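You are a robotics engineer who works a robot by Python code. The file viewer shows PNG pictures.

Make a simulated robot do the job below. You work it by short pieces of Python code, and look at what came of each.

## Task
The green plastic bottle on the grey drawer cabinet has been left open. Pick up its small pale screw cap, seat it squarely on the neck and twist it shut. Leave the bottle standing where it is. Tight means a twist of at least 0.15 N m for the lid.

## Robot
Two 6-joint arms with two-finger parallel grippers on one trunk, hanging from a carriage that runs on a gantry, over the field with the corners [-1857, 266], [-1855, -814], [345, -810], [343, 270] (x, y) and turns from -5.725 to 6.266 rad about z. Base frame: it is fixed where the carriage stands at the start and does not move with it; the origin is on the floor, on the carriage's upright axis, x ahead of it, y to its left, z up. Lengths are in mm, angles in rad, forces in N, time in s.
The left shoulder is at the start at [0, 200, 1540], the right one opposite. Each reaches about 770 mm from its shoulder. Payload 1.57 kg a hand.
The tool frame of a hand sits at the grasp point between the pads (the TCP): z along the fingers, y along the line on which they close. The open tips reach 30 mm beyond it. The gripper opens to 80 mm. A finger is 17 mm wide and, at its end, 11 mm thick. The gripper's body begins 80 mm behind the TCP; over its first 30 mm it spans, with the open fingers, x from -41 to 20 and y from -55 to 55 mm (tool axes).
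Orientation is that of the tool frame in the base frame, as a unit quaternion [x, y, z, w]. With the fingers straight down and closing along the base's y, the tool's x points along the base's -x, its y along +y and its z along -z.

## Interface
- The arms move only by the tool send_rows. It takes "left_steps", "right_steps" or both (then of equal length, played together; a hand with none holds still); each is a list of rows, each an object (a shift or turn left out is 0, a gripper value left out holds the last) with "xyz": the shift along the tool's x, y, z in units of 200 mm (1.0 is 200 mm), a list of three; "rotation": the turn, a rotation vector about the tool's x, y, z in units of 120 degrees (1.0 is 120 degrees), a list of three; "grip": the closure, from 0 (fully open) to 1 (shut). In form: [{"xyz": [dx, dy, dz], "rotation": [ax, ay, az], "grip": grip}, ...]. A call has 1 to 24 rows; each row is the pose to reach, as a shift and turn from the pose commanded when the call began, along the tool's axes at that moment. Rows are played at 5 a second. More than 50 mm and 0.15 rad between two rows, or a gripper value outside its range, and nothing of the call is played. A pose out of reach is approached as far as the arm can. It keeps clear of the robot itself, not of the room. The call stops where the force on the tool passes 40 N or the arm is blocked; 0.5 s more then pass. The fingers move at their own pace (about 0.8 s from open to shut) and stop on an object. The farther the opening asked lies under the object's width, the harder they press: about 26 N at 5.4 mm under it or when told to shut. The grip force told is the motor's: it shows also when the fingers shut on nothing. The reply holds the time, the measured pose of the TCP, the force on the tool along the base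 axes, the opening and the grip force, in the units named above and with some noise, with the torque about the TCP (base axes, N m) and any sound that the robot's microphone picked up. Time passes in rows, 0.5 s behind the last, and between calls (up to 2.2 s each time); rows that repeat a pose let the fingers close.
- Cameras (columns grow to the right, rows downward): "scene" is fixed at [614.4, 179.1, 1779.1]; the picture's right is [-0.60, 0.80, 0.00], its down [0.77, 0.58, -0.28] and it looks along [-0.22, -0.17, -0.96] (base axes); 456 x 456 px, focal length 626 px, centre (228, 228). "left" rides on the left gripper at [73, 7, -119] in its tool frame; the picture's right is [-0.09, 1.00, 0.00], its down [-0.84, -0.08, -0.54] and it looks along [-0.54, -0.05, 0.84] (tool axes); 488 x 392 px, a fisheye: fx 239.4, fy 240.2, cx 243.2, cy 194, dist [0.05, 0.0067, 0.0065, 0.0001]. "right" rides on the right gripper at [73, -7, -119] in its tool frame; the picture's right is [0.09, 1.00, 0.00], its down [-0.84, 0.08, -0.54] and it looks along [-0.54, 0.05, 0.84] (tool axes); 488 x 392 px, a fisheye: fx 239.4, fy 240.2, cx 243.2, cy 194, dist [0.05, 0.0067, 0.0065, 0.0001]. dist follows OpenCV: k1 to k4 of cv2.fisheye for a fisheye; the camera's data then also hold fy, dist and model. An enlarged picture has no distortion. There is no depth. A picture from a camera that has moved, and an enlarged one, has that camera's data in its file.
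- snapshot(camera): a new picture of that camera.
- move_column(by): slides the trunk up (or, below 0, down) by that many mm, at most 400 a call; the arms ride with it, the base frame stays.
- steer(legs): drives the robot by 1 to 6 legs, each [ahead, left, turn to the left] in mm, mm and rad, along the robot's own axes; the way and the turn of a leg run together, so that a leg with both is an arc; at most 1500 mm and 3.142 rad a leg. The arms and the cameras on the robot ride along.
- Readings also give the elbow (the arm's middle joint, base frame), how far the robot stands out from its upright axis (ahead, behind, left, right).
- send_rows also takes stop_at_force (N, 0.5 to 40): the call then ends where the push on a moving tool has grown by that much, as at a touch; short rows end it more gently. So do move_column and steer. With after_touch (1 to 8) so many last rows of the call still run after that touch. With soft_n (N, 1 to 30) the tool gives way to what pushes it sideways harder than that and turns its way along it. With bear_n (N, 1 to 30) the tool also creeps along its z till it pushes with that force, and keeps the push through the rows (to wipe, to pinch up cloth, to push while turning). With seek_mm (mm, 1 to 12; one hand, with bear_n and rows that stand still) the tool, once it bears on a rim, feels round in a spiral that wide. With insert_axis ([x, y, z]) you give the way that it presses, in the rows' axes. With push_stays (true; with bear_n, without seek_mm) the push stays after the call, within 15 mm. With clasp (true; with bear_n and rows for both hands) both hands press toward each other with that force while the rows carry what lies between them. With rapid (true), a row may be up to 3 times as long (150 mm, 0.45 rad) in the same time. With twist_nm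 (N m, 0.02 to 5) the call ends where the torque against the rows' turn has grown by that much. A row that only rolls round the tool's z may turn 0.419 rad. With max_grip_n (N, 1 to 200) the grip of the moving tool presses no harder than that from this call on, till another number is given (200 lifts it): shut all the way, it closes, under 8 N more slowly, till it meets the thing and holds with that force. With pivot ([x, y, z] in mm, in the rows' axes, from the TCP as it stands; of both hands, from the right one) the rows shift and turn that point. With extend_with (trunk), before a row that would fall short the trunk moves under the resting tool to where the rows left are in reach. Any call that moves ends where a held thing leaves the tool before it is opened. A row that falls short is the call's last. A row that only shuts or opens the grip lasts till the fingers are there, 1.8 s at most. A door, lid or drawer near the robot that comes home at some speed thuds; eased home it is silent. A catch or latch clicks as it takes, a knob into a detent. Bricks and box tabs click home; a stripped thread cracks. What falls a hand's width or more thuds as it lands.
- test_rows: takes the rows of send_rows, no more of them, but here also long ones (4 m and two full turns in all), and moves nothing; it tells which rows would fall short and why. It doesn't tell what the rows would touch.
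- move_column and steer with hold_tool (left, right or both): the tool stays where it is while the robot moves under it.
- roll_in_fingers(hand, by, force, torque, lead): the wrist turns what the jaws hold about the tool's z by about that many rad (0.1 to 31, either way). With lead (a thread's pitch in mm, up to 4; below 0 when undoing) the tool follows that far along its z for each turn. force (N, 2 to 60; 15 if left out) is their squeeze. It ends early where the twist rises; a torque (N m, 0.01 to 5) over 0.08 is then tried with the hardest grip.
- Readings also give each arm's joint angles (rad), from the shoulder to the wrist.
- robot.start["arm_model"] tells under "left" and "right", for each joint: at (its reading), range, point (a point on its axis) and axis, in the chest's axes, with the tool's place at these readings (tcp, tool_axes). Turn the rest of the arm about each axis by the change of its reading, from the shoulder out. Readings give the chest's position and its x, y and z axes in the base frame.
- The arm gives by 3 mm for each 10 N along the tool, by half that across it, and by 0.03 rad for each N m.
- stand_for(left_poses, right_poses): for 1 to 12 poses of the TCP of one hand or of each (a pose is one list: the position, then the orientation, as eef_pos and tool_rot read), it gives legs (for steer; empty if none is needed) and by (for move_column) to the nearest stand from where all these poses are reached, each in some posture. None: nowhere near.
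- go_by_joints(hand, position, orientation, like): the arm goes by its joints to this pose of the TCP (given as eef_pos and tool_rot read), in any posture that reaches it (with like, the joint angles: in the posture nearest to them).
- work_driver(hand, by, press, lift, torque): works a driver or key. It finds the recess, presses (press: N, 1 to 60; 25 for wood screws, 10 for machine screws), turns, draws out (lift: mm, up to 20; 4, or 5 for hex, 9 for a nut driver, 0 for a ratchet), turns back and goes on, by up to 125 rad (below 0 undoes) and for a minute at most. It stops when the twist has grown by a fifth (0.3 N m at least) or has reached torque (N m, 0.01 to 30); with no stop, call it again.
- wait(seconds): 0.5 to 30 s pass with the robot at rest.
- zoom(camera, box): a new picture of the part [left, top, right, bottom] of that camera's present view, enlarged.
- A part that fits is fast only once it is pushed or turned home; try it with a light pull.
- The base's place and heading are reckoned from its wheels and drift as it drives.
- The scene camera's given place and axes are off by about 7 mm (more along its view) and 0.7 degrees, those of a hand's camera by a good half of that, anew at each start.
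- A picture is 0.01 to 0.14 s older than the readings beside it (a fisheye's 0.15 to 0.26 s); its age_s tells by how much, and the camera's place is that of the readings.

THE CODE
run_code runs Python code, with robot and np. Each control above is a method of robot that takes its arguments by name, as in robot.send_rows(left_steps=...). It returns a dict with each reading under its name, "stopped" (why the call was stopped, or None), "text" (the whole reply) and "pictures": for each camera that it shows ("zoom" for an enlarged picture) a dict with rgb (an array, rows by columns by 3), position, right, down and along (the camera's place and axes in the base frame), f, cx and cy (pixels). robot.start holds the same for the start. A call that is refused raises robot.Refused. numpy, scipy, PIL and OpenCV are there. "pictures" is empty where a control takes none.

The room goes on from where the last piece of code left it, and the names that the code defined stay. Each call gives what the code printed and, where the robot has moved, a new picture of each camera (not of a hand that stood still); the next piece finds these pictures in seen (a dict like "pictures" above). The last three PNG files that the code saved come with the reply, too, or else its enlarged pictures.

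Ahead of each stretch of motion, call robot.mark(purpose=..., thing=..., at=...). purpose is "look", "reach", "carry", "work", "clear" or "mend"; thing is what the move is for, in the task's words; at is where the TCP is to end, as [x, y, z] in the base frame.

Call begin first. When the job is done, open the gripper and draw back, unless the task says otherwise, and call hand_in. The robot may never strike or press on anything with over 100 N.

Request:
begin()

```text
The code runs in /workdir/runs/start0.
time: 0.0
left_eef_pos: [519.3, 199.7, 999.1]
left_tool_rot: [0.0, 0.969, 0.0, 0.247]
left_ft_force: [-0.3, -0.7, -0.2]
left_wrist_torque: [0.01, 0.01, -0.04]
left_gripper_width: 79.9
left_grasp_force: 0.1
left_joint angles: [0.0, 0.627, 0.0, 0.569, 0.0, -0.696, 0.0]
left_elbow: [206.0, 201.4, 1315.0]
right_eef_pos: [435.2, -138.5, 1000.2]
right_tool_rot: [0.0, 1.0, 0.0, 0.005]
right_ft_force: [-0.8, 0.4, 0.1]
right_wrist_torque: [-0.02, 0.01, -0.03]
right_gripper_width: 79.5
right_grasp_force: 0.0
right_joint angles: [-0.138, 0.929, 0.0, 0.04, 0.0, -0.96, 0.138]
right_elbow: [261.1, -163.5, 1386.1]
trunk travel left (down, up): [-620.0, 16.0]
robot x, y, heading: [-0.9, -1.2, -0.002]
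stands out: [541.0, 94.0, 263.0, 271.0]
chest position: [0.3, 0.4, 1540.9]
chest axes: [[1.0, 0.0, 0.0], [0.0, 1.0, 0.0], [0.0, 0.0, 1.0]]
at 0 s; pictures: scene, right, left
```

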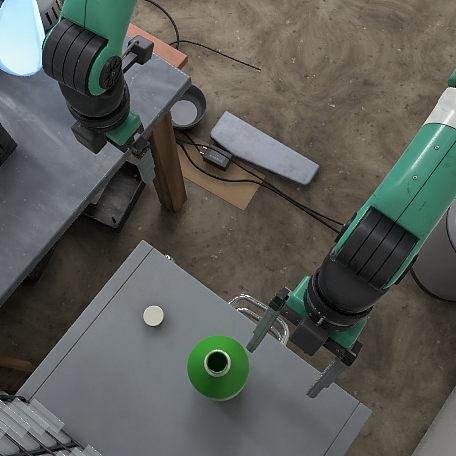

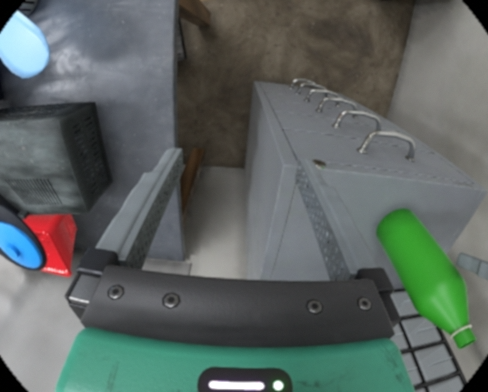

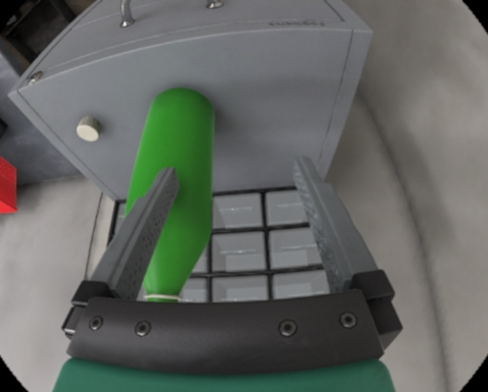

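```python
s=robot.start
print(s.keys())
print(s['arm_model'])
for k,p in s['pictures'].items():
    print(k,{a:b for a,b in p.items() if a!='rgb'})
z1=robot.zoom(camera='scene',box=[130,290,270,430])
print(z1['text'])
print({a:b for a,b in z1['pictures']['zoom'].items() if a!='rgb'}, z1['pictures']['zoom']['rgb'].shape)
z2=robot.zoom(camera='left',box=[50,90,130,170])
z3=robot.zoom(camera='right',box=[360,200,488,360])
```

```text
dict_keys(['stopped', 'text', 'time', 'left_eef_pos', 'left_tool_rot', 'left_ft_force', 'left_wrist_torque', 'left_gripper_width', 'left_grasp_force', 'left_joint angles', 'left_elbow', 'right_eef_pos', 'right_tool_rot', 'right_ft_force', 'right_wrist_torque', 'right_gripper_width', 'right_grasp_force', 'right_joint angles', 'right_elbow', 'trunk travel left (down, up)', 'robot x, y, heading', 'stands out', 'chest position', 'chest axes', 'pictures', 'arm_model'])
{'left': {'at': [0.0, 0.6271, 0.0, 0.56915, 0.0, -0.69621, 0.0], 'range': [[-1.8675, 1.8675], [-1.15192, 2.16421], [0.0, 0.0], [0.03491, 2.56563], [-2.86234, 2.86234], [-0.95993, 2.00713], [-3.00197, 3.00197]], 'point': [[0.0, 199.6, 95.2], [0.0, 199.6, 0.0], [53.3, 199.6, -73.6], [204.8, 199.6, -225.6], [262.6, 199.6, -284.3], [411.4, 199.6, -342.8], [444.9, 199.6, -404.2]], 'axis': [[0.0, 0.0, 1.0], [0.0, -1.0, 0.0], [0.0, 0.0, 0.0], [0.0, -1.0, 0.0], [-0.9307, 0.0, 0.3658], [0.0, -1.0, 0.0], [-0.4794, 0.0, 0.8776]], 'slides': [False, False, False, False, False, False, False], 'tcp': [519.2, 199.6, -540.2], 'tool_axes': [[-0.8776, 0.0001, -0.4794], [0.0001, 1.0, 0.0001], [0.4794, 0.0, -0.8776]]}, 'right': {'at': [-0.13753, 0.92886, 0.0, 0.03997, 0.0, -0.95993, 0.13753], 'range': [[-1.8675, 1.8675], [-1.15192, 2.16421], [0.0, 0.0], [0.03491, 2.56563], [-2.86234, 2.86234], [-0.95993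, 2.00713], [-3.00197, 3.00197]], 'point': [[0.0, -199.6, 95.2], [0.0, -199.6, 0.0], [72.1, -189.6, -54.4], [260.1, -163.6, -154.6], [302.8, -157.7, -224.7], [433.3, -139.6, -315.3], [433.9, -139.5, -385.3]], 'axis': [[0.0, 0.0, -1.0], [0.1371, -0.9906, 0.0], [0.0, 0.0, 0.0], [0.1371, -0.9906, 0.0], [0.8164, 0.113, -0.5663], [0.1372, -0.9905, 0.0001], [0.0088, 0.0012, -1.0]], 'slides': [False, False, False, False, False, False, False], 'tcp': [435.3, -139.3, -540.2], 'tool_axes': [[-1.0, -0.0001, -0.0088], [-0.0001, 1.0, 0.0012], [0.0088, 0.0012, -1.0]]}}
scene {'position': array([ 614.4,  179.1, 1779.1]), 'right': array([-0.5989,  0.8009,  0.    ]), 'down': array([ 0.7698,  0.5757, -0.2756]), 'along': array([-0.2207, -0.165 , -0.9613]), 'f': 626.4, 'cx': 228.0, 'cy': 228.0, 'age_s': 0.05}
right {'position': array([ 360.3, -147.4, 1118.8]), 'right': array([-9.310e-02,  9.956e-01,  4.000e-04]), 'down': array([0.8314, 0.0774, 0.5502]), 'along': array([ 0.5478,  0.0515, -0.835 ]), 'f': 239.4, 'cx': 243.2, 'cy': 194.0, 'fy': 240.2, 'dist': array([0.05  , 0.0067, 0.0065, 0.0001]), 'model': 'fisheye', 'age_s': 0.235}
left {'position': array([ 397.2,  205.4, 1069.1]), 'right': array([0.0815, 0.9955, 0.0468]), 'down': array([ 0.474 , -0.08  ,  0.8769]), 'along': array([ 0.8767, -0.0493, -0.4784]), 'f': 239.4, 'cx': 243.2, 'cy': 194.0, 'fy': 240.2, 'dist': array([0.05  , 0.0067, 0.0065, 0.0001]), 'model': 'fisheye', 'age_s': 0.21}
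3.26 times; it has an f, cx and cy of its own
{'position': array([ 614.4,  179.1, 1779.1]), 'right': array([-0.5989,  0.8009,  0.    ]), 'down': array([ 0.7698,  0.5757, -0.2756]), 'along': array([-0.2207, -0.165 , -0.9613]), 'f': 2040.4, 'cx': 319.2, 'cy': -201.9, 'age_s': 0.05} (456, 456, 3)
at 0 s; pictures: 002_zoom.png, 003_zoom.png, 004_zoom.png
```

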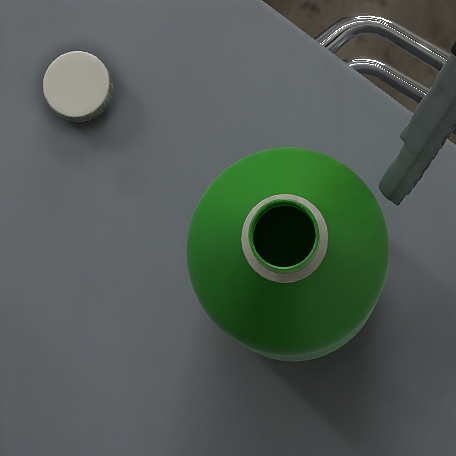

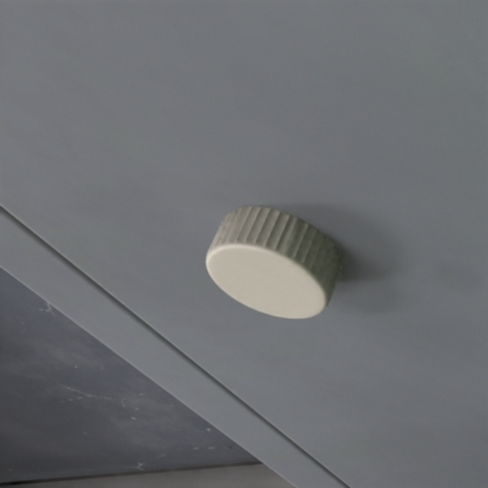

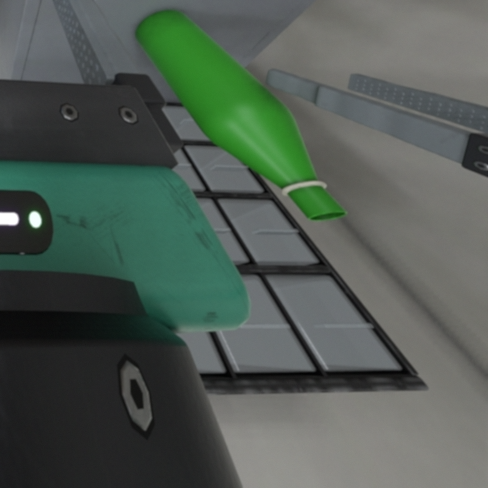

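```python
import cv2
from PIL import Image
from scipy.spatial.transform import Rotation as R
def ray(p,u,v):
    if p.get('model')=='fisheye':
        K=np.array([[p['f'],0,p['cx']],[0,p['fy'],p['cy']],[0,0,1.]])
        x,y=cv2.fisheye.undistortPoints(np.array([[[u,v]]],float),K,np.array(p['dist'],float))[0,0]
    else:
        x=(u-p['cx'])/p['f'];y=(v-p['cy'])/p.get('fy',p['f'])
    d=x*np.array(p['right'])+y*np.array(p['down'])+np.array(p['along'])
    return np.array(p['position'],float),d/np.linalg.norm(d)
def proj(p,X):
    X=np.atleast_2d(X)-p['position']
    c=np.stack([X@p['right'],X@p['down'],X@p['along']],1)
    if p.get('model')=='fisheye':
        r=np.hypot(c[:,0],c[:,1]);th=np.arctan2(r,c[:,2]);k=p['dist']
        td=th*(1+k[0]*th**2+k[1]*th**4+k[2]*th**6+k[3]*th**8)
        return np.stack([p['cx']+p['f']*td*c[:,0]/r,p['cy']+p['fy']*td*c[:,1]/r],1)
    return np.stack([p['cx']+p['f']*c[:,0]/c[:,2],p['cy']+p.get('fy',p['f'])*c[:,1]/c[:,2]],1)
def tri(*rays):
    A=np.zeros((3,3));b=np.zeros(3)
    for o,d in rays:
        M=np.eye(3)-np.outer(d,d);A+=M;b+=M@o
    X=np.linalg.solve(A,b)
    return X,[round(float(np.linalg.norm(np.cross(X-o,d))),1) for o,d in rays]
def atz(r,z):
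    o,d=r;return o+d*(z-o[2])/d[2]
Z1=z1['pictures']['zoom'];Z2=z2['pictures']['zoom'];Z3=z3['pictures']['zoom']
for Z in (Z2,Z3):print({a:b for a,b in Z.items() if a!='rgb'})
P0=s['pictures']
print('cap top',tri(ray(Z1,76,84),ray(Z2,266,281)))
print('neck top',tri(ray(Z1,284,234),ray(Z3,327,215)))
print('ring',tri(ray(Z1,284.5,238.5),ray(Z3,304,187)))
print('ring',tri(ray(Z1,284.5,238.5),ray(Z3,304,187),ray(P0['left'],162,298)))
print('corner',tri(ray(P0['scene'],142,240),ray(P0['left'],9,95)))
print('corner',tri(ray(P0['scene'],372,411),ray(P0['left'],372,31)))
z4=robot.zoom(camera='scene',box=[180,330,256,406])
z5=robot.zoom(camera='right',box=[430,300,488,358])
z6=robot.zoom(camera='left',box=[90,70,330,310])
```

```text
{'position': array([ 397.2,  205.4, 1069.1]), 'right': array([0.0815, 0.9955, 0.0468]), 'down': array([ 0.474 , -0.08  ,  0.8769]), 'along': array([ 0.8767, -0.0493, -0.4784]), 'f': 884.7, 'cx': 935.7, 'cy': 542.3, 'age_s': 0.21}
{'position': array([ 360.3, -147.4, 1118.8]), 'right': array([-9.310e-02,  9.956e-01,  4.000e-04]), 'down': array([0.8314, 0.0774, 0.5502]), 'along': array([ 0.5478,  0.0515, -0.835 ]), 'f': 230.5, 'cx': -6.4, 'cy': -6.4, 'age_s': 0.235}
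cap top (array([572.84061584,  11.43937358, 871.53420563]), [5.9, 5.9])
neck top (array([ 582.30177351,  139.78694473, 1062.71179302]), [0.2, 0.2])
ring (array([ 582.0968865 ,  140.32308669, 1045.10421485]), [0.5, 0.5])
ring (array([ 578.92678194,  134.66059121, 1050.86659071]), [6.8, 4.6, 7.8])
corner (array([493.51200195, -74.50180823, 856.38265175]), [3.1, 3.1])
corner (array([496.35412557, 344.74117433, 836.82974265]), [4.5, 4.5])
at 0 s; pictures: 005_zoom.png, 006_zoom.png, 007_zoom.png
```

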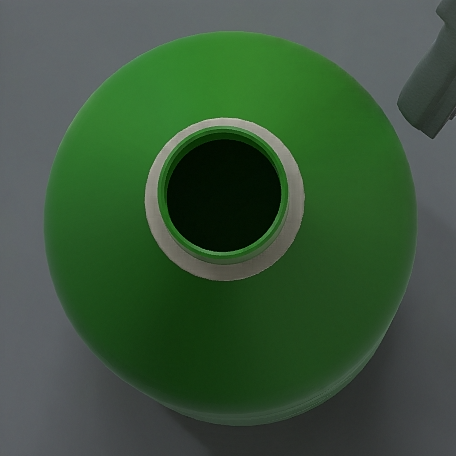

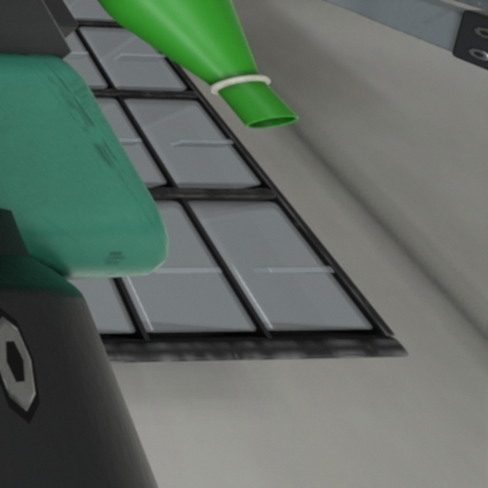

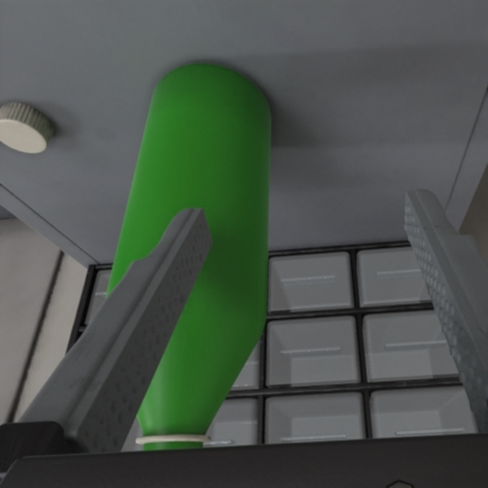

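```python
AM=s['arm_model']
def fk(h,q,pts=False):
    m=AM[h];T=np.eye(4);P=[]
    for i in range(7):
        a=np.array(m['axis'][i],float);p=np.array(m['point'][i],float)
        P.append(T[:3,:3]@p+T[:3,3])
        if np.linalg.norm(a)<.5: continue
        Rm=R.from_rotvec(a/np.linalg.norm(a)*(q[i]-m['at'][i])).as_matrix()
        A=np.eye(4);A[:3,:3]=Rm;A[:3,3]=p-Rm@p;T=T@A
    pos=T[:3,:3]@np.array(m['tcp'])+T[:3,3];Rt=T[:3,:3]@np.array(m['tool_axes']).T
    return (pos,Rt,np.array(P)) if pts else (pos,Rt)
print(fk('right',[0,-1.15192,0,0.035,0,1.117,0],True))
for z in (1060,1080,1090,1100,1110):
    try:
        r=robot.stand_for(right_poses=[[580,138,z,0,1,0,0]]);print(z,r['text'])
        r=robot.stand_for(left_poses=[[580,138,z,0,1,0,0]]);print(z,'L',r['text'])
    except robot.Refused as e: print(e)
Image.fromarray(P0['scene']['rgb']).resize((1368,1368),Image.LANCZOS).save('a.png')
Image.fromarray(P0['left']['rgb']).resize((1464,1176),Image.LANCZOS).save('b.png')
Image.fromarray(P0['right']['rgb']).resize((1464,1176),Image.LANCZOS).save('c.png')
```

```text
(array([-489.04694894, -199.48453032, -451.64108462]), array([[-1.00003872e+00, -1.26429466e-05,  6.11918150e-05],
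       [-2.31894016e-05,  1.00000070e+00,  2.28648171e-04],
       [-6.10770795e-05,  2.29518512e-04, -1.00003941e+00]]), array([[   0.        , -199.6       ,   95.2       ],
       [   0.        , -199.6       ,    0.        ],
       [ -83.0112047 , -199.57868726,  -36.9717384 ],
       [-263.10914397, -199.59740126, -153.69693671],
       [-345.34757639, -199.6068093 , -156.68861585],
       [-489.0839373 , -199.5681137 , -226.73200994],
       [-489.09330723, -199.53406477, -296.73464384]]))
1060 legs: None
by: None
1060 L legs: None
by: None
1080 legs: None
by: None
1080 L legs: None
by: None
1090 legs: None
by: None
1090 L legs: None
by: None
1100 legs: None
by: None
1100 L legs: None
by: None
1110 legs: None
by: None
1110 L legs: None
by: None
at 0 s; pictures: scene, a.png, b.png, c.png
```

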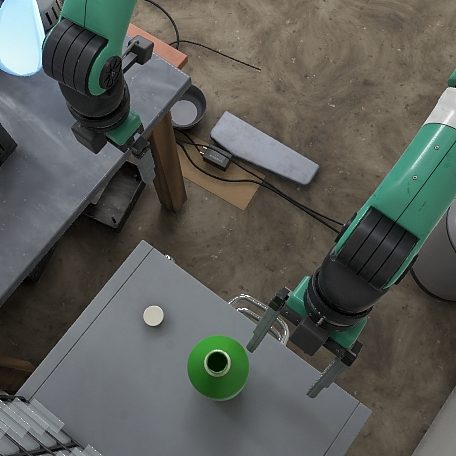

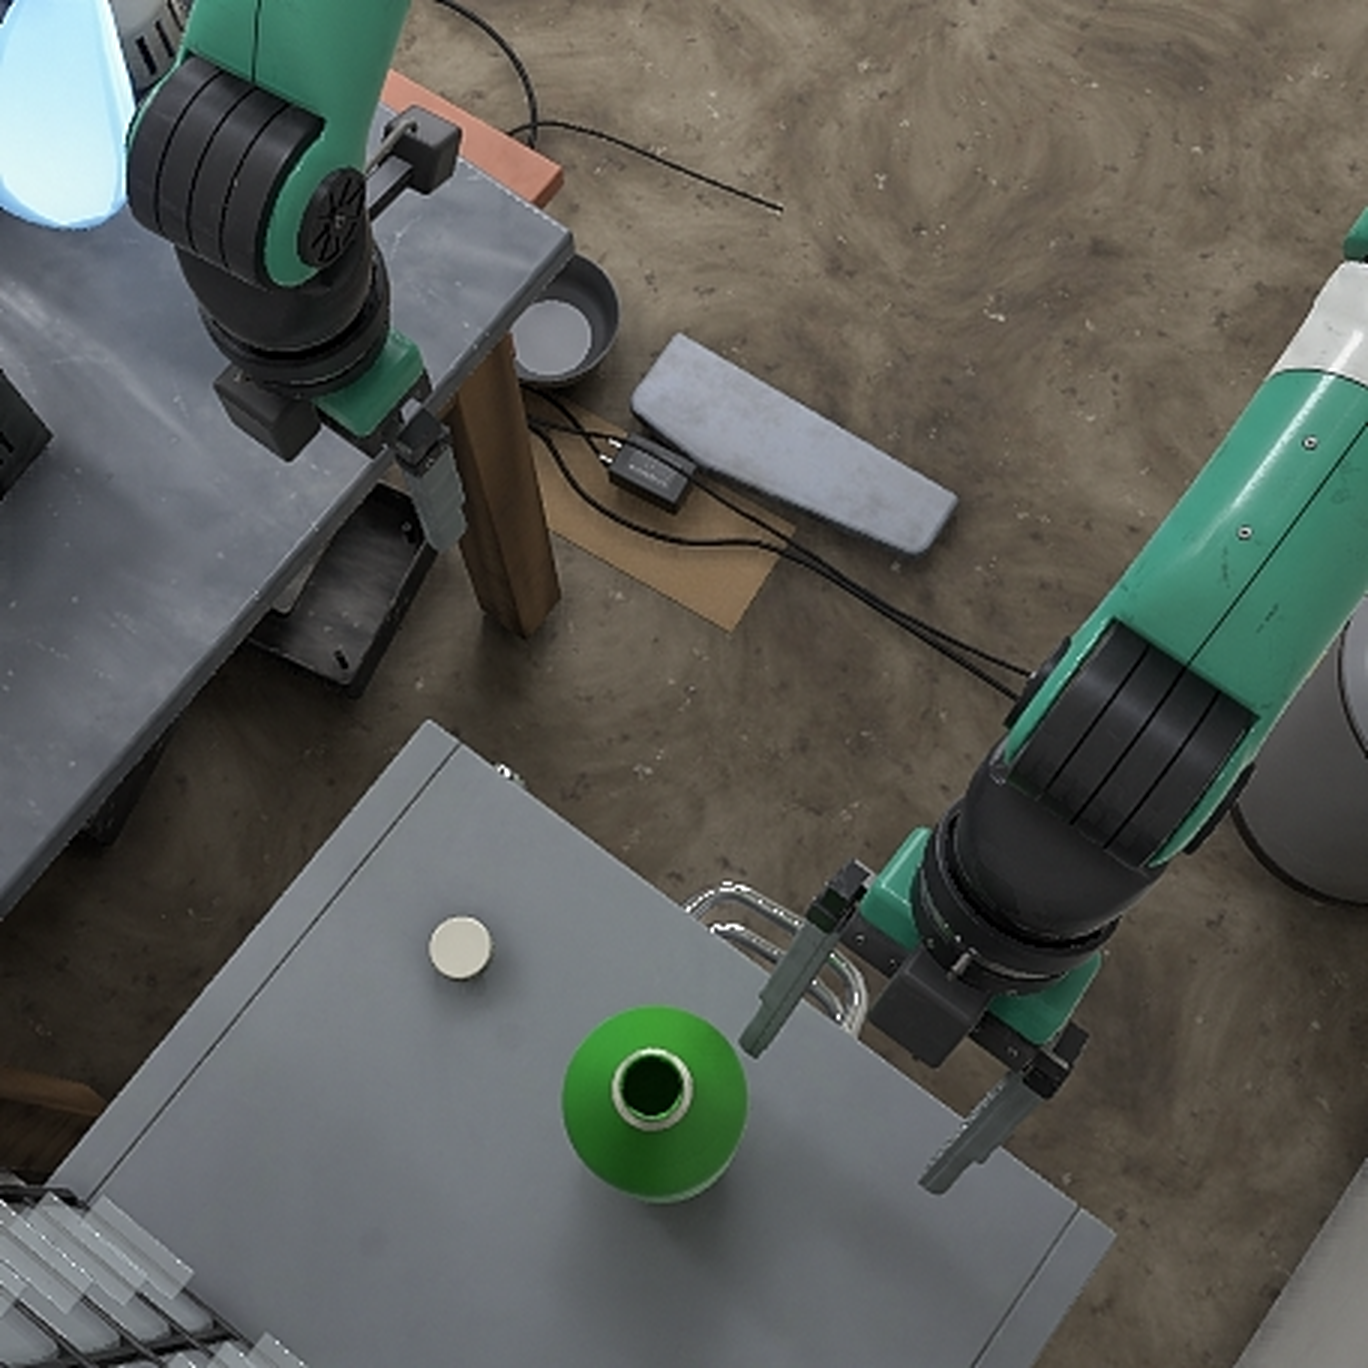

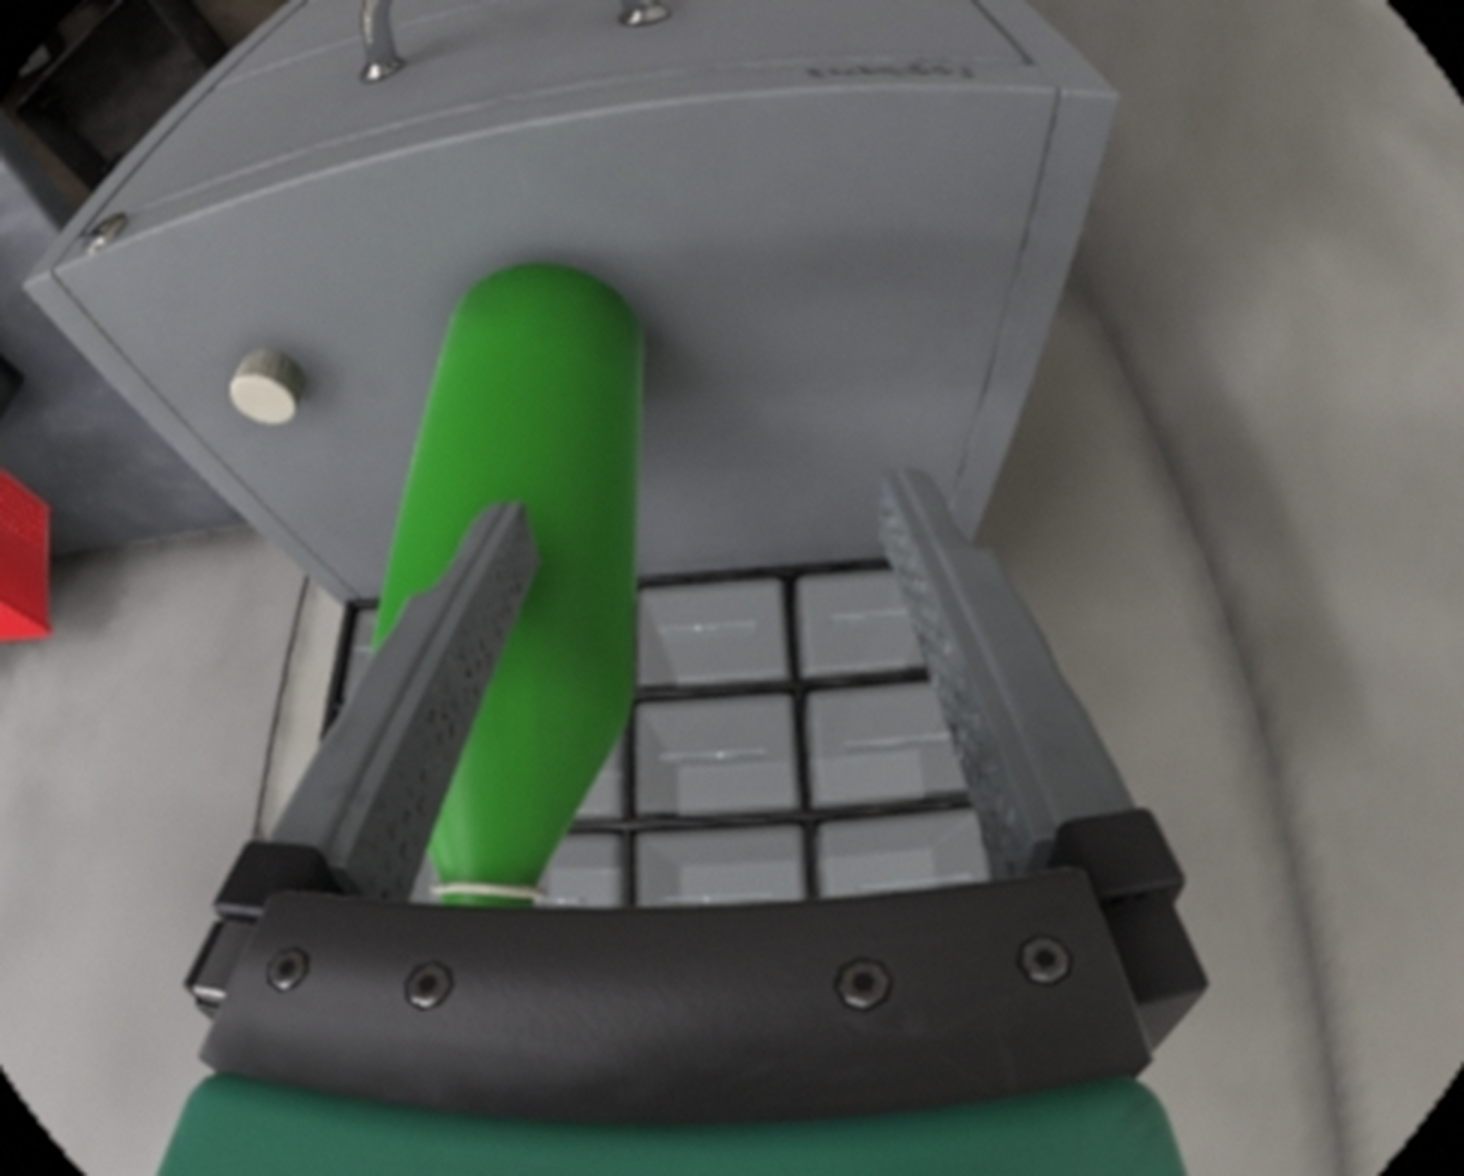

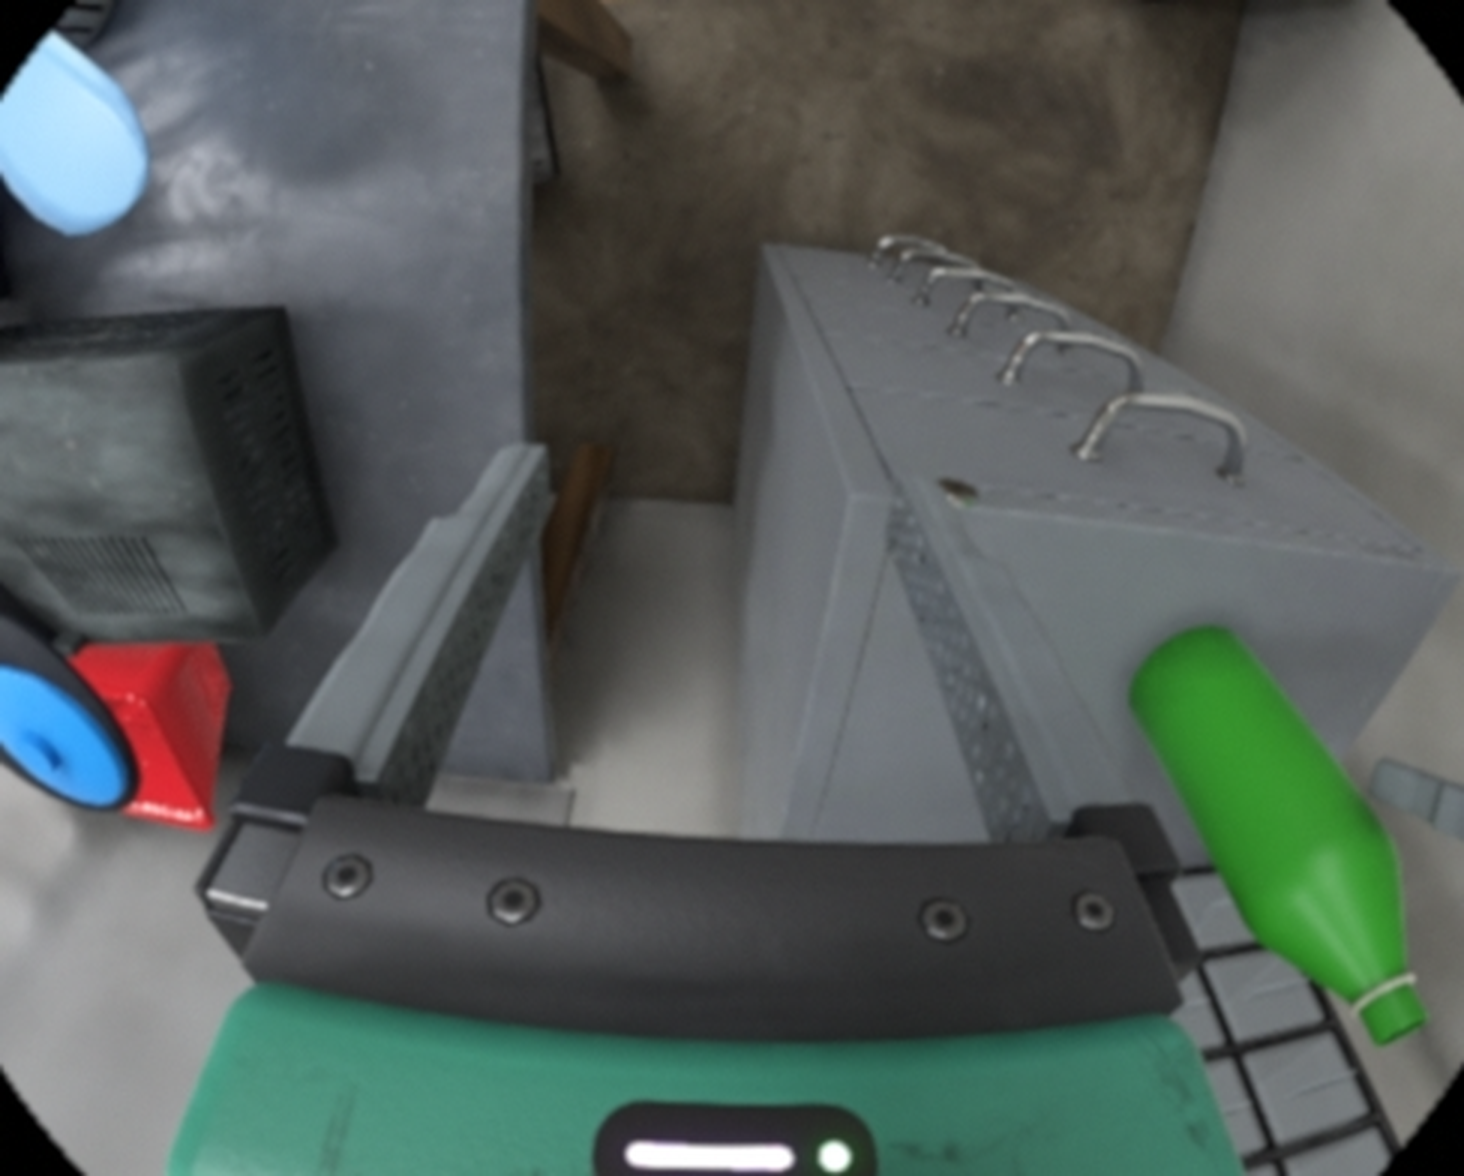

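```python
def zoom(cam,box):
    return robot.zoom(camera=cam,box=[int(b) for b in box])['pictures']['zoom']
def zc(cam,u,v,h=38):
    W,H=(456,456) if cam=='scene' else (488,392)
    u=min(max(u,h),W-h);v=min(max(v,h),H-h)
    return zoom(cam,[u-h,v-h,u+h,v+h])
def sheet(ps,name,n=3):
    rows=(len(ps)+n-1)//n
    S=np.zeros((500*rows,500*n,3),np.uint8)
    for i,p in enumerate(ps):
        a=p['rgb'] if isinstance(p,dict) else p
        S[500*(i//n):500*(i//n)+a.shape[0],500*(i%n):500*(i%n)+a.shape[1]]=a
    Image.fromarray(S).save(name)
A=[zc('scene',143,240),zc('scene',372,411),zc('scene',280,370,50),zc('scene',145,170),zc('scene',153,316),zc('right',460,260,28)]
sheet(A,'a.png')
B=[zc('left',9,95),zc('left',372,31),zc('left',170,170),zc('left',305,160),zc('left',162,290),zc('left',180,100,45)]
sheet(B,'b.png')
C=[zc('right',290,164),zc('right',486,190),zc('right',175,155),zc('right',400,230),zc('right',440,300,48),zc('right',464,335,20)]
sheet(C,'c.png')
```

```text
at 0 s; pictures: a.png, b.png, c.png
```

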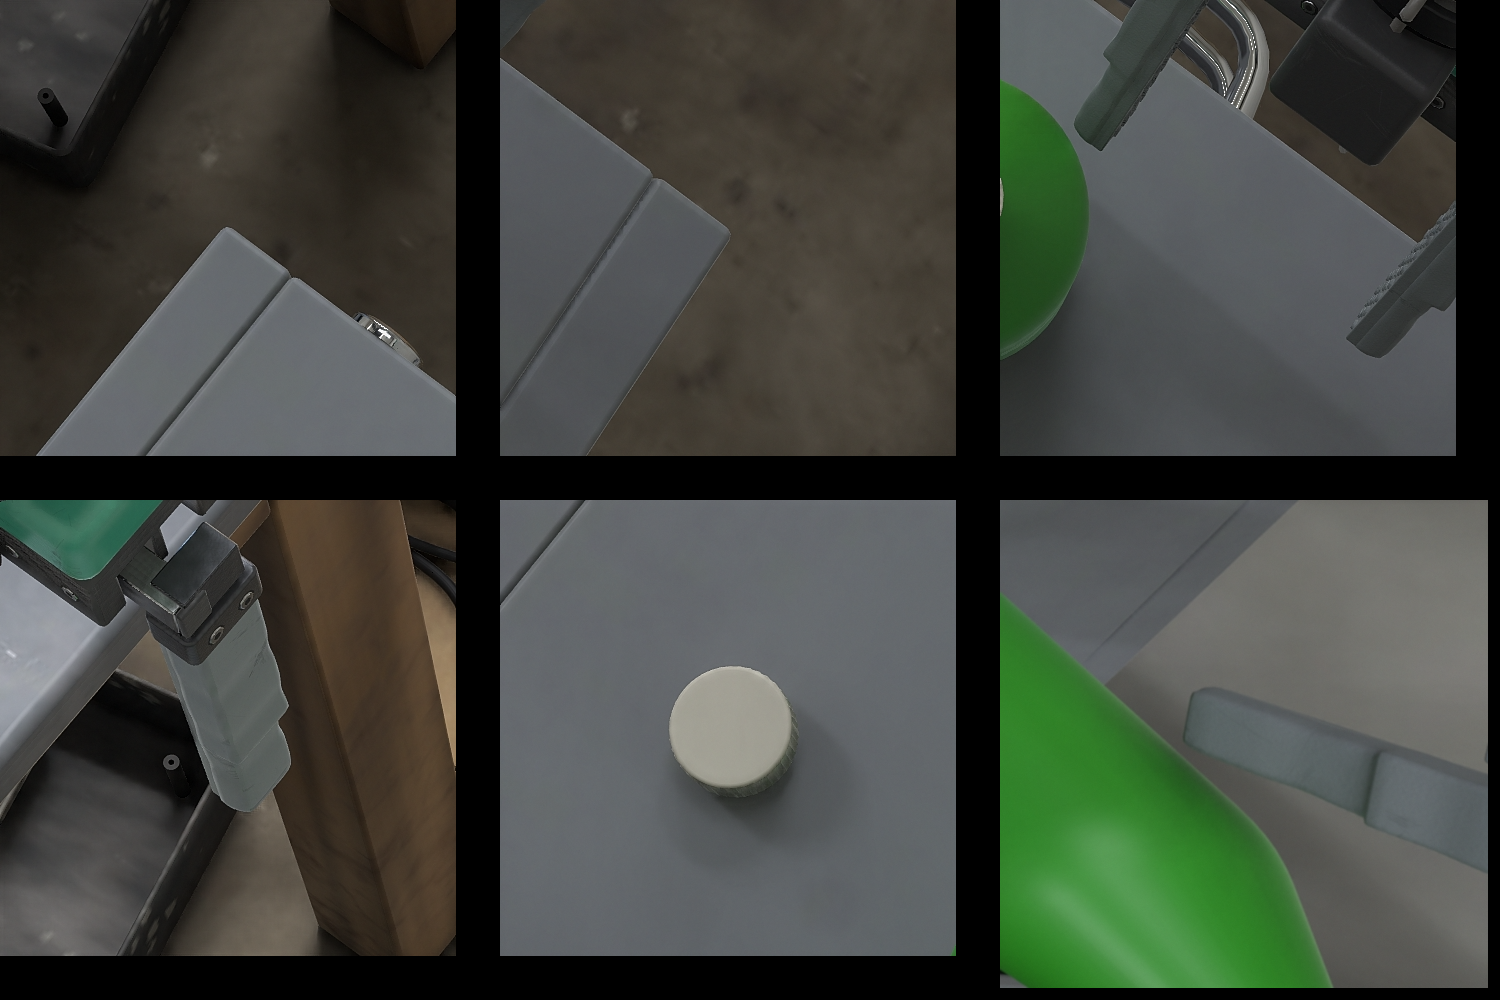

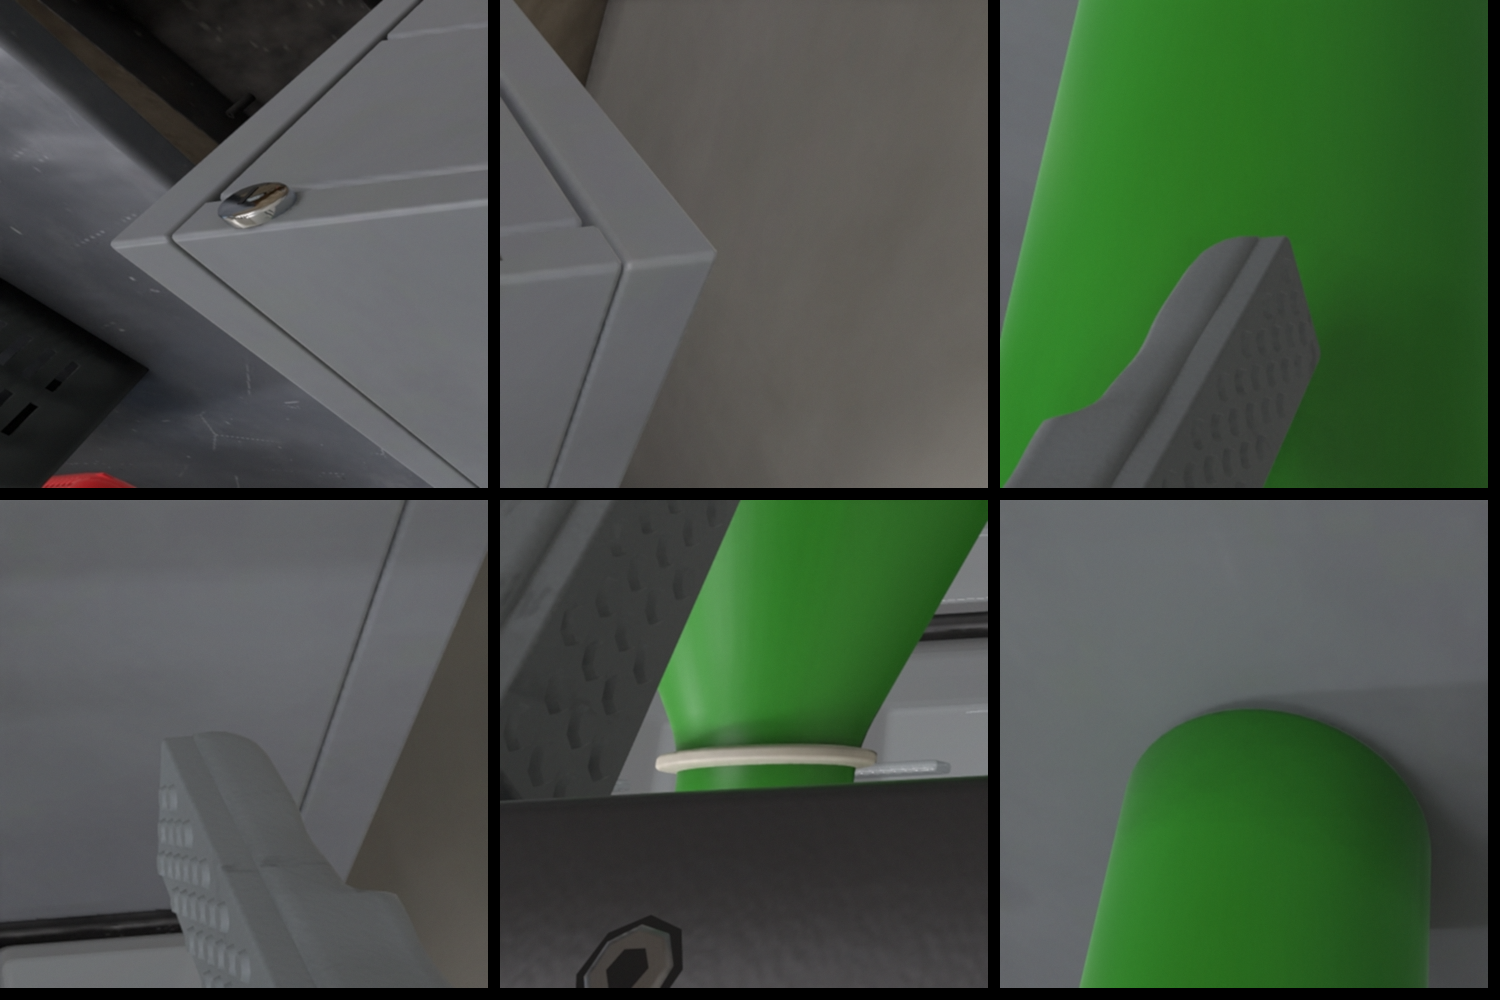

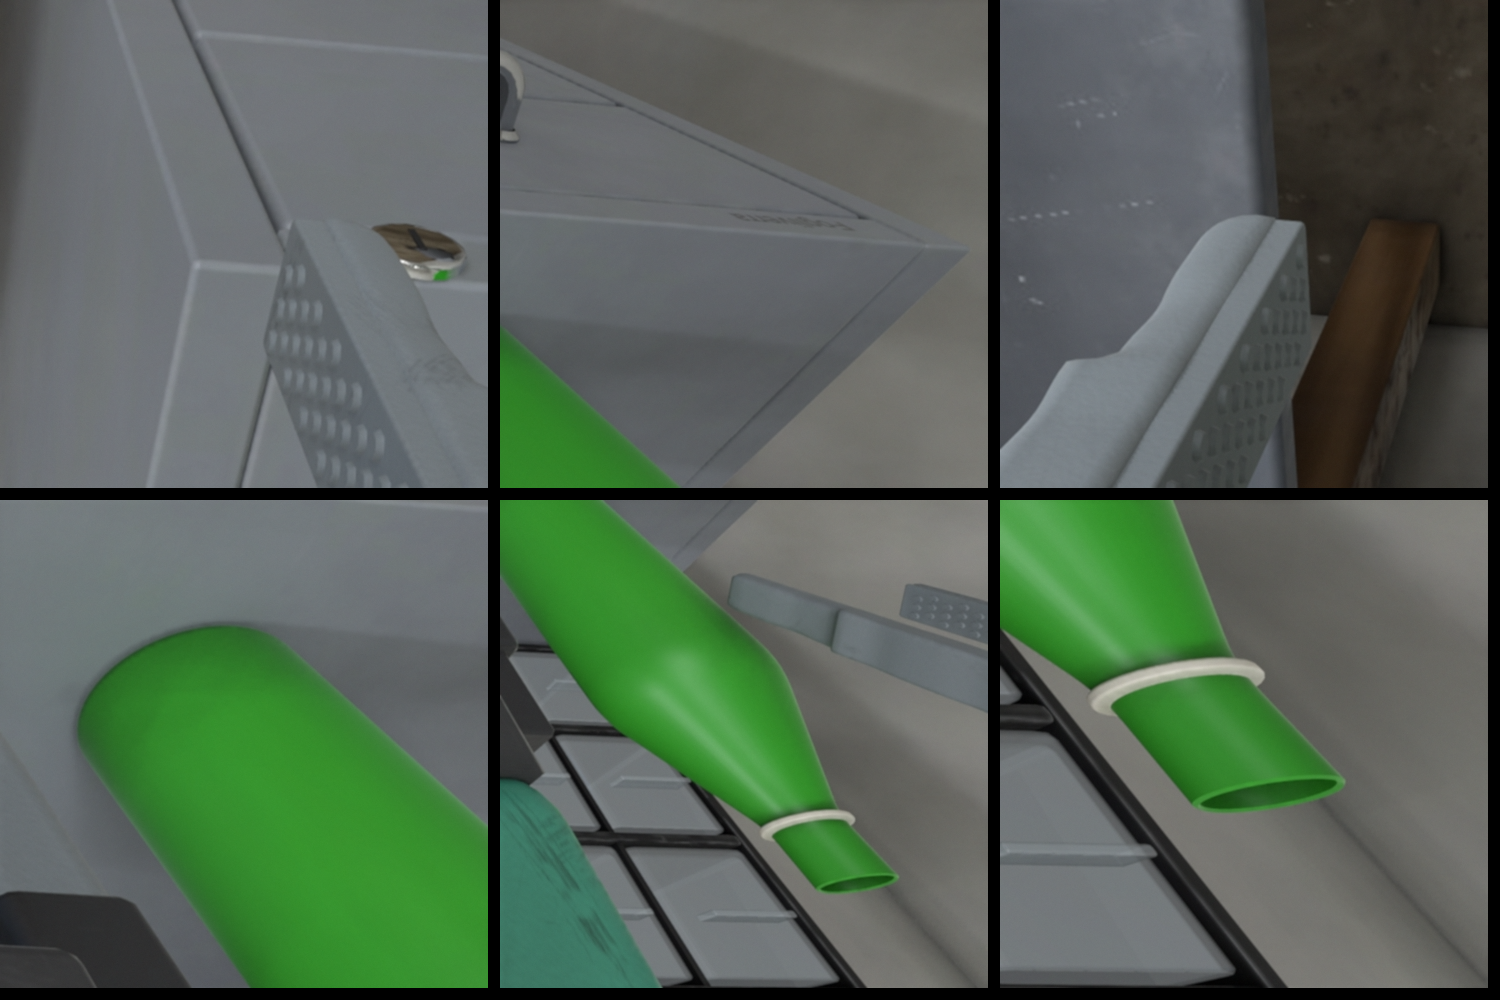

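```python
from scipy.optimize import least_squares
Z4=z4['pictures']['zoom'];Z5=z5['pictures']['zoom'];Z6=z6['pictures']['zoom']
def corr(p,e):
    M=np.stack([p['right'],p['down'],p['along']],1)
    q=dict(p);q['position']=p['position']+M@e[:3]
    M2=M@R.from_rotvec(e[3:6]).as_matrix()
    q['right'],q['down'],q['along']=M2[:,0],M2[:,1],M2[:,2]
    return q
def pose(r,h): return np.array(r[h+'_eef_pos'],float),R.from_quat(r[h+'_tool_rot']).as_matrix()
pL0,RL0=pose(s,'left');pR0,RR0=pose(s,'right')
obs=[('s',A[0],'A',228,226),('s',A[1],'B',232,234),('s',A[0],'A2',292,277),('s',A[1],'B2',154,178),
('l',B[0],'A',111,244),('l',B[0],'A2',171,239),('l',B[1],'B',217,253),('l',B[1],'B2',123,263),
('r',C[0],'A',196,265),('r',C[1],'B',469,248),('r',C[1],'B2',425,246),
('s',A[4],'cap',230.5,226),('l',Z2,'cap',266,281),
('s',Z4,'neck',223.5,191),('r',C[5],'neck',269,293),
('s',Z4,'ring',224.5,199),('r',C[5],'ring',177,186),('l',B[4],'ring',267,261),
('l',B[2],'L+-',288,237),('l',B[2],'L--',320,353),('l',B[3],'L++',163,240),('l',B[3],'L-+',157,362),
('r',C[2],'R+-',305,222),('r',C[2],'R--',311,347),('r',C[0],'R++',295,220),('r',C[0],'R-+',265,345),
('s',A[2],'L--',103,150),('s',A[2],'L-+',347,340),('r',C[4],'L++',407,85),('r',C[4],'L-+',400,115),
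('r',P0['right'],'Af',763/3,245/3)]
def unpack(x):
    E={'s':x[0:6],'l':x[6:12],'r':x[12:18]}
    zt=x[18];w,tz=x[19:21]
    X={'A':[*x[21:23],zt],'B':[*x[23:25],zt],'A2':[*x[25:27],zt],'B2':[*x[27:29],zt],'Af':[*x[21:23],0],
       'cap':[*x[29:31],zt+x[31]],'neck':[*x[32:34],x[34]],'ring':[*x[32:34],x[35]]}
    for a,sa in (('+',1),('-',-1)):
        for b,sb in (('+',1),('-',-1)):
            X['L'+a+b]=pL0+RL0@[sa*w,sb*40,tz];X['R'+a+b]=pR0+RR0@[sa*w,sb*40,tz]
    return E,X
def res(x):
    E,X=unpack(x);r=[]
    for c,p,n,u,v in obs:
        o,d=ray(corr(p,E[c]),u,v)
        r+=list(np.cross(np.array(X[n])-o,d)/(8 if n=='Af' else .6))
    r+=list(E['s'][:3]/[5,5,9])+list(E['s'][3:]/.009)
    for c in 'lr': r+=list(E[c][:3]/3)+list(E[c][3:]/.007)
    r+=[(x[19]-7.5)/1,(x[20]-30)/1,(x[31]-14)/3]
    return np.array(r)
x0=np.r_[np.zeros(18),850,7.5,30,493,-74,496,344,493,-55,496,325,573,11,14,580,138,1060,1045]
so=least_squares(res,x0,x_scale='jac');E,X=unpack(so.x)
np.set_printoptions(precision=3,suppress=True,linewidth=150)
print(so.cost,E);print({k:np.round(v,1) for k,v in X.items()});print(so.x[18:21])
print(np.sqrt(np.diag(np.linalg.inv(so.jac.T@so.jac))))
print([(o[0],o[2],round(float(np.linalg.norm(so.fun[3*i:3*i+3])*.6),1)) for i,o in enumerate(obs)])
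# silhouette radius of bottle
def sil(p,c,u,v,ax):
    o,d=ray(corr(p,E[c]),u,v);t=((ax[:2]-o[:2])@d[:2])/(d[:2]@d[:2]);q=o+t*d
    return round(float(np.linalg.norm(q[:2]-ax[:2])),1),round(float(q[2]),1)
ax=np.array(X['neck'])
for p,c,pts in [(B[5],'l',[(82,485),(427,485),(125,280),(430,350)]),(Z6,'l',[(120,230),(268,240),(265,320),(213,415)]),(C[4],'r',[(0,80),(105,2),(100,210),(270,155),(267,318),(335,308),(318,388),(398,377)]),(C[3],'r',[(250,485),(485,325),(85,255),(290,148)])]:
    print([sil(p,c,u,v,ax) for u,v in pts])
print([sil(Z2,'l',u,v,np.array(X['cap'])) for u,v in [(207,255),(227,214),(328,302),(340,255)]])
```

```text
12.888854234848468 {'s': array([ 2.029, -0.276, 12.963,  0.003, -0.007, -0.007]), 'l': array([ 6.288, -3.352,  3.747,  0.006,  0.003, -0.004]), 'r': array([ 2.514,  1.809,  1.694, -0.003,  0.006,  0.003])}
{'A': array([493.7, -77.9, 848.3]), 'B': array([492.1, 338.8, 848.3]), 'A2': array([494.1, -56.6, 848.3]), 'B2': array([492.4, 317.4, 848.3]), 'Af': array([493.7, -77.9,   0. ]), 'cap': array([574.1,  10.6, 863.8]), 'neck': array([ 579.3,  136.2, 1066.6]), 'ring': array([ 579.3,  136.2, 1049.7]), 'L++': array([526.3, 239.7, 969.7]), 'R++': array([427.6, -98.5, 971. ]), 'L+-': array([526.3, 159.7, 969.7]), 'R+-': array([ 427.6, -178.5,  971. ]), 'L-+': array([540.2, 239.7, 977.3]), 'R-+': array([443.4, -98.5, 971.1]), 'L--': array([540.2, 159.7, 977.3]), 'R--': array([ 443.4, -178.5,  971.1])}
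[848.348   7.896  29.17 ]
[2.764 3.479 2.245 0.004 0.003 0.003 0.697 0.973 1.021 0.005 0.003 0.002 0.537 0.872 1.13  0.004 0.002 0.002 1.183 0.198 0.868 0.847 0.645 0.861
 1.074 0.953 0.875 0.84  0.985 0.919 0.841 1.088 0.623 0.536 1.063 0.953]
[('s', 'A', 0.1), ('s', 'B', 0.2), ('s', 'A2', 0.1), ('s', 'B2', 0.2), ('l', 'A', 0.4), ('l', 'A2', 0.1), ('l', 'B', 0.3), ('l', 'B2', 0.2), ('r', 'A', 0.3), ('r', 'B', 0.3), ('r', 'B2', 0.5), ('s', 'cap', 0.1), ('l', 'cap', 0.1), ('s', 'neck', 0.2), ('r', 'neck', 0.2), ('s', 'ring', 0.2), ('r', 'ring', 0.3), ('l', 'ring', 0.2), ('l', 'L+-', 0.5), ('l', 'L--', 0.5), ('l', 'L++', 0.4), ('l', 'L-+', 0.2), ('r', 'R+-', 0.3), ('r', 'R--', 0.2), ('r', 'R++', 0.2), ('r', 'R-+', 0.3), ('s', 'L--', 0.8), ('s', 'L-+', 1.0), ('r', 'L++', 0.2), ('r', 'L-+', 0.3), ('r', 'Af', 0.3)]
[(36.7, 916.2), (38.1, 899.8), (37.7, 853.0), (38.2, 854.2)]
[(37.6, 955.0), (38.1, 950.1), (37.4, 996.7), (15.6, 1040.2)]
[(39.4, 913.0), (37.7, 898.3), (36.7, 994.9), (36.3, 996.5), (9.3, 1045.3), (11.8, 1046.9), (11.6, 1066.1), (11.0, 1066.9)]
[(37.7, 948.6), (37.3, 935.2), (37.3, 853.6), (37.5, 857.0)]
[(14.2, 864.0), (14.3, 847.4), (15.3, 862.8), (13.8, 843.8)]
at 0 s; pictures: none, as the robot has not moved
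```

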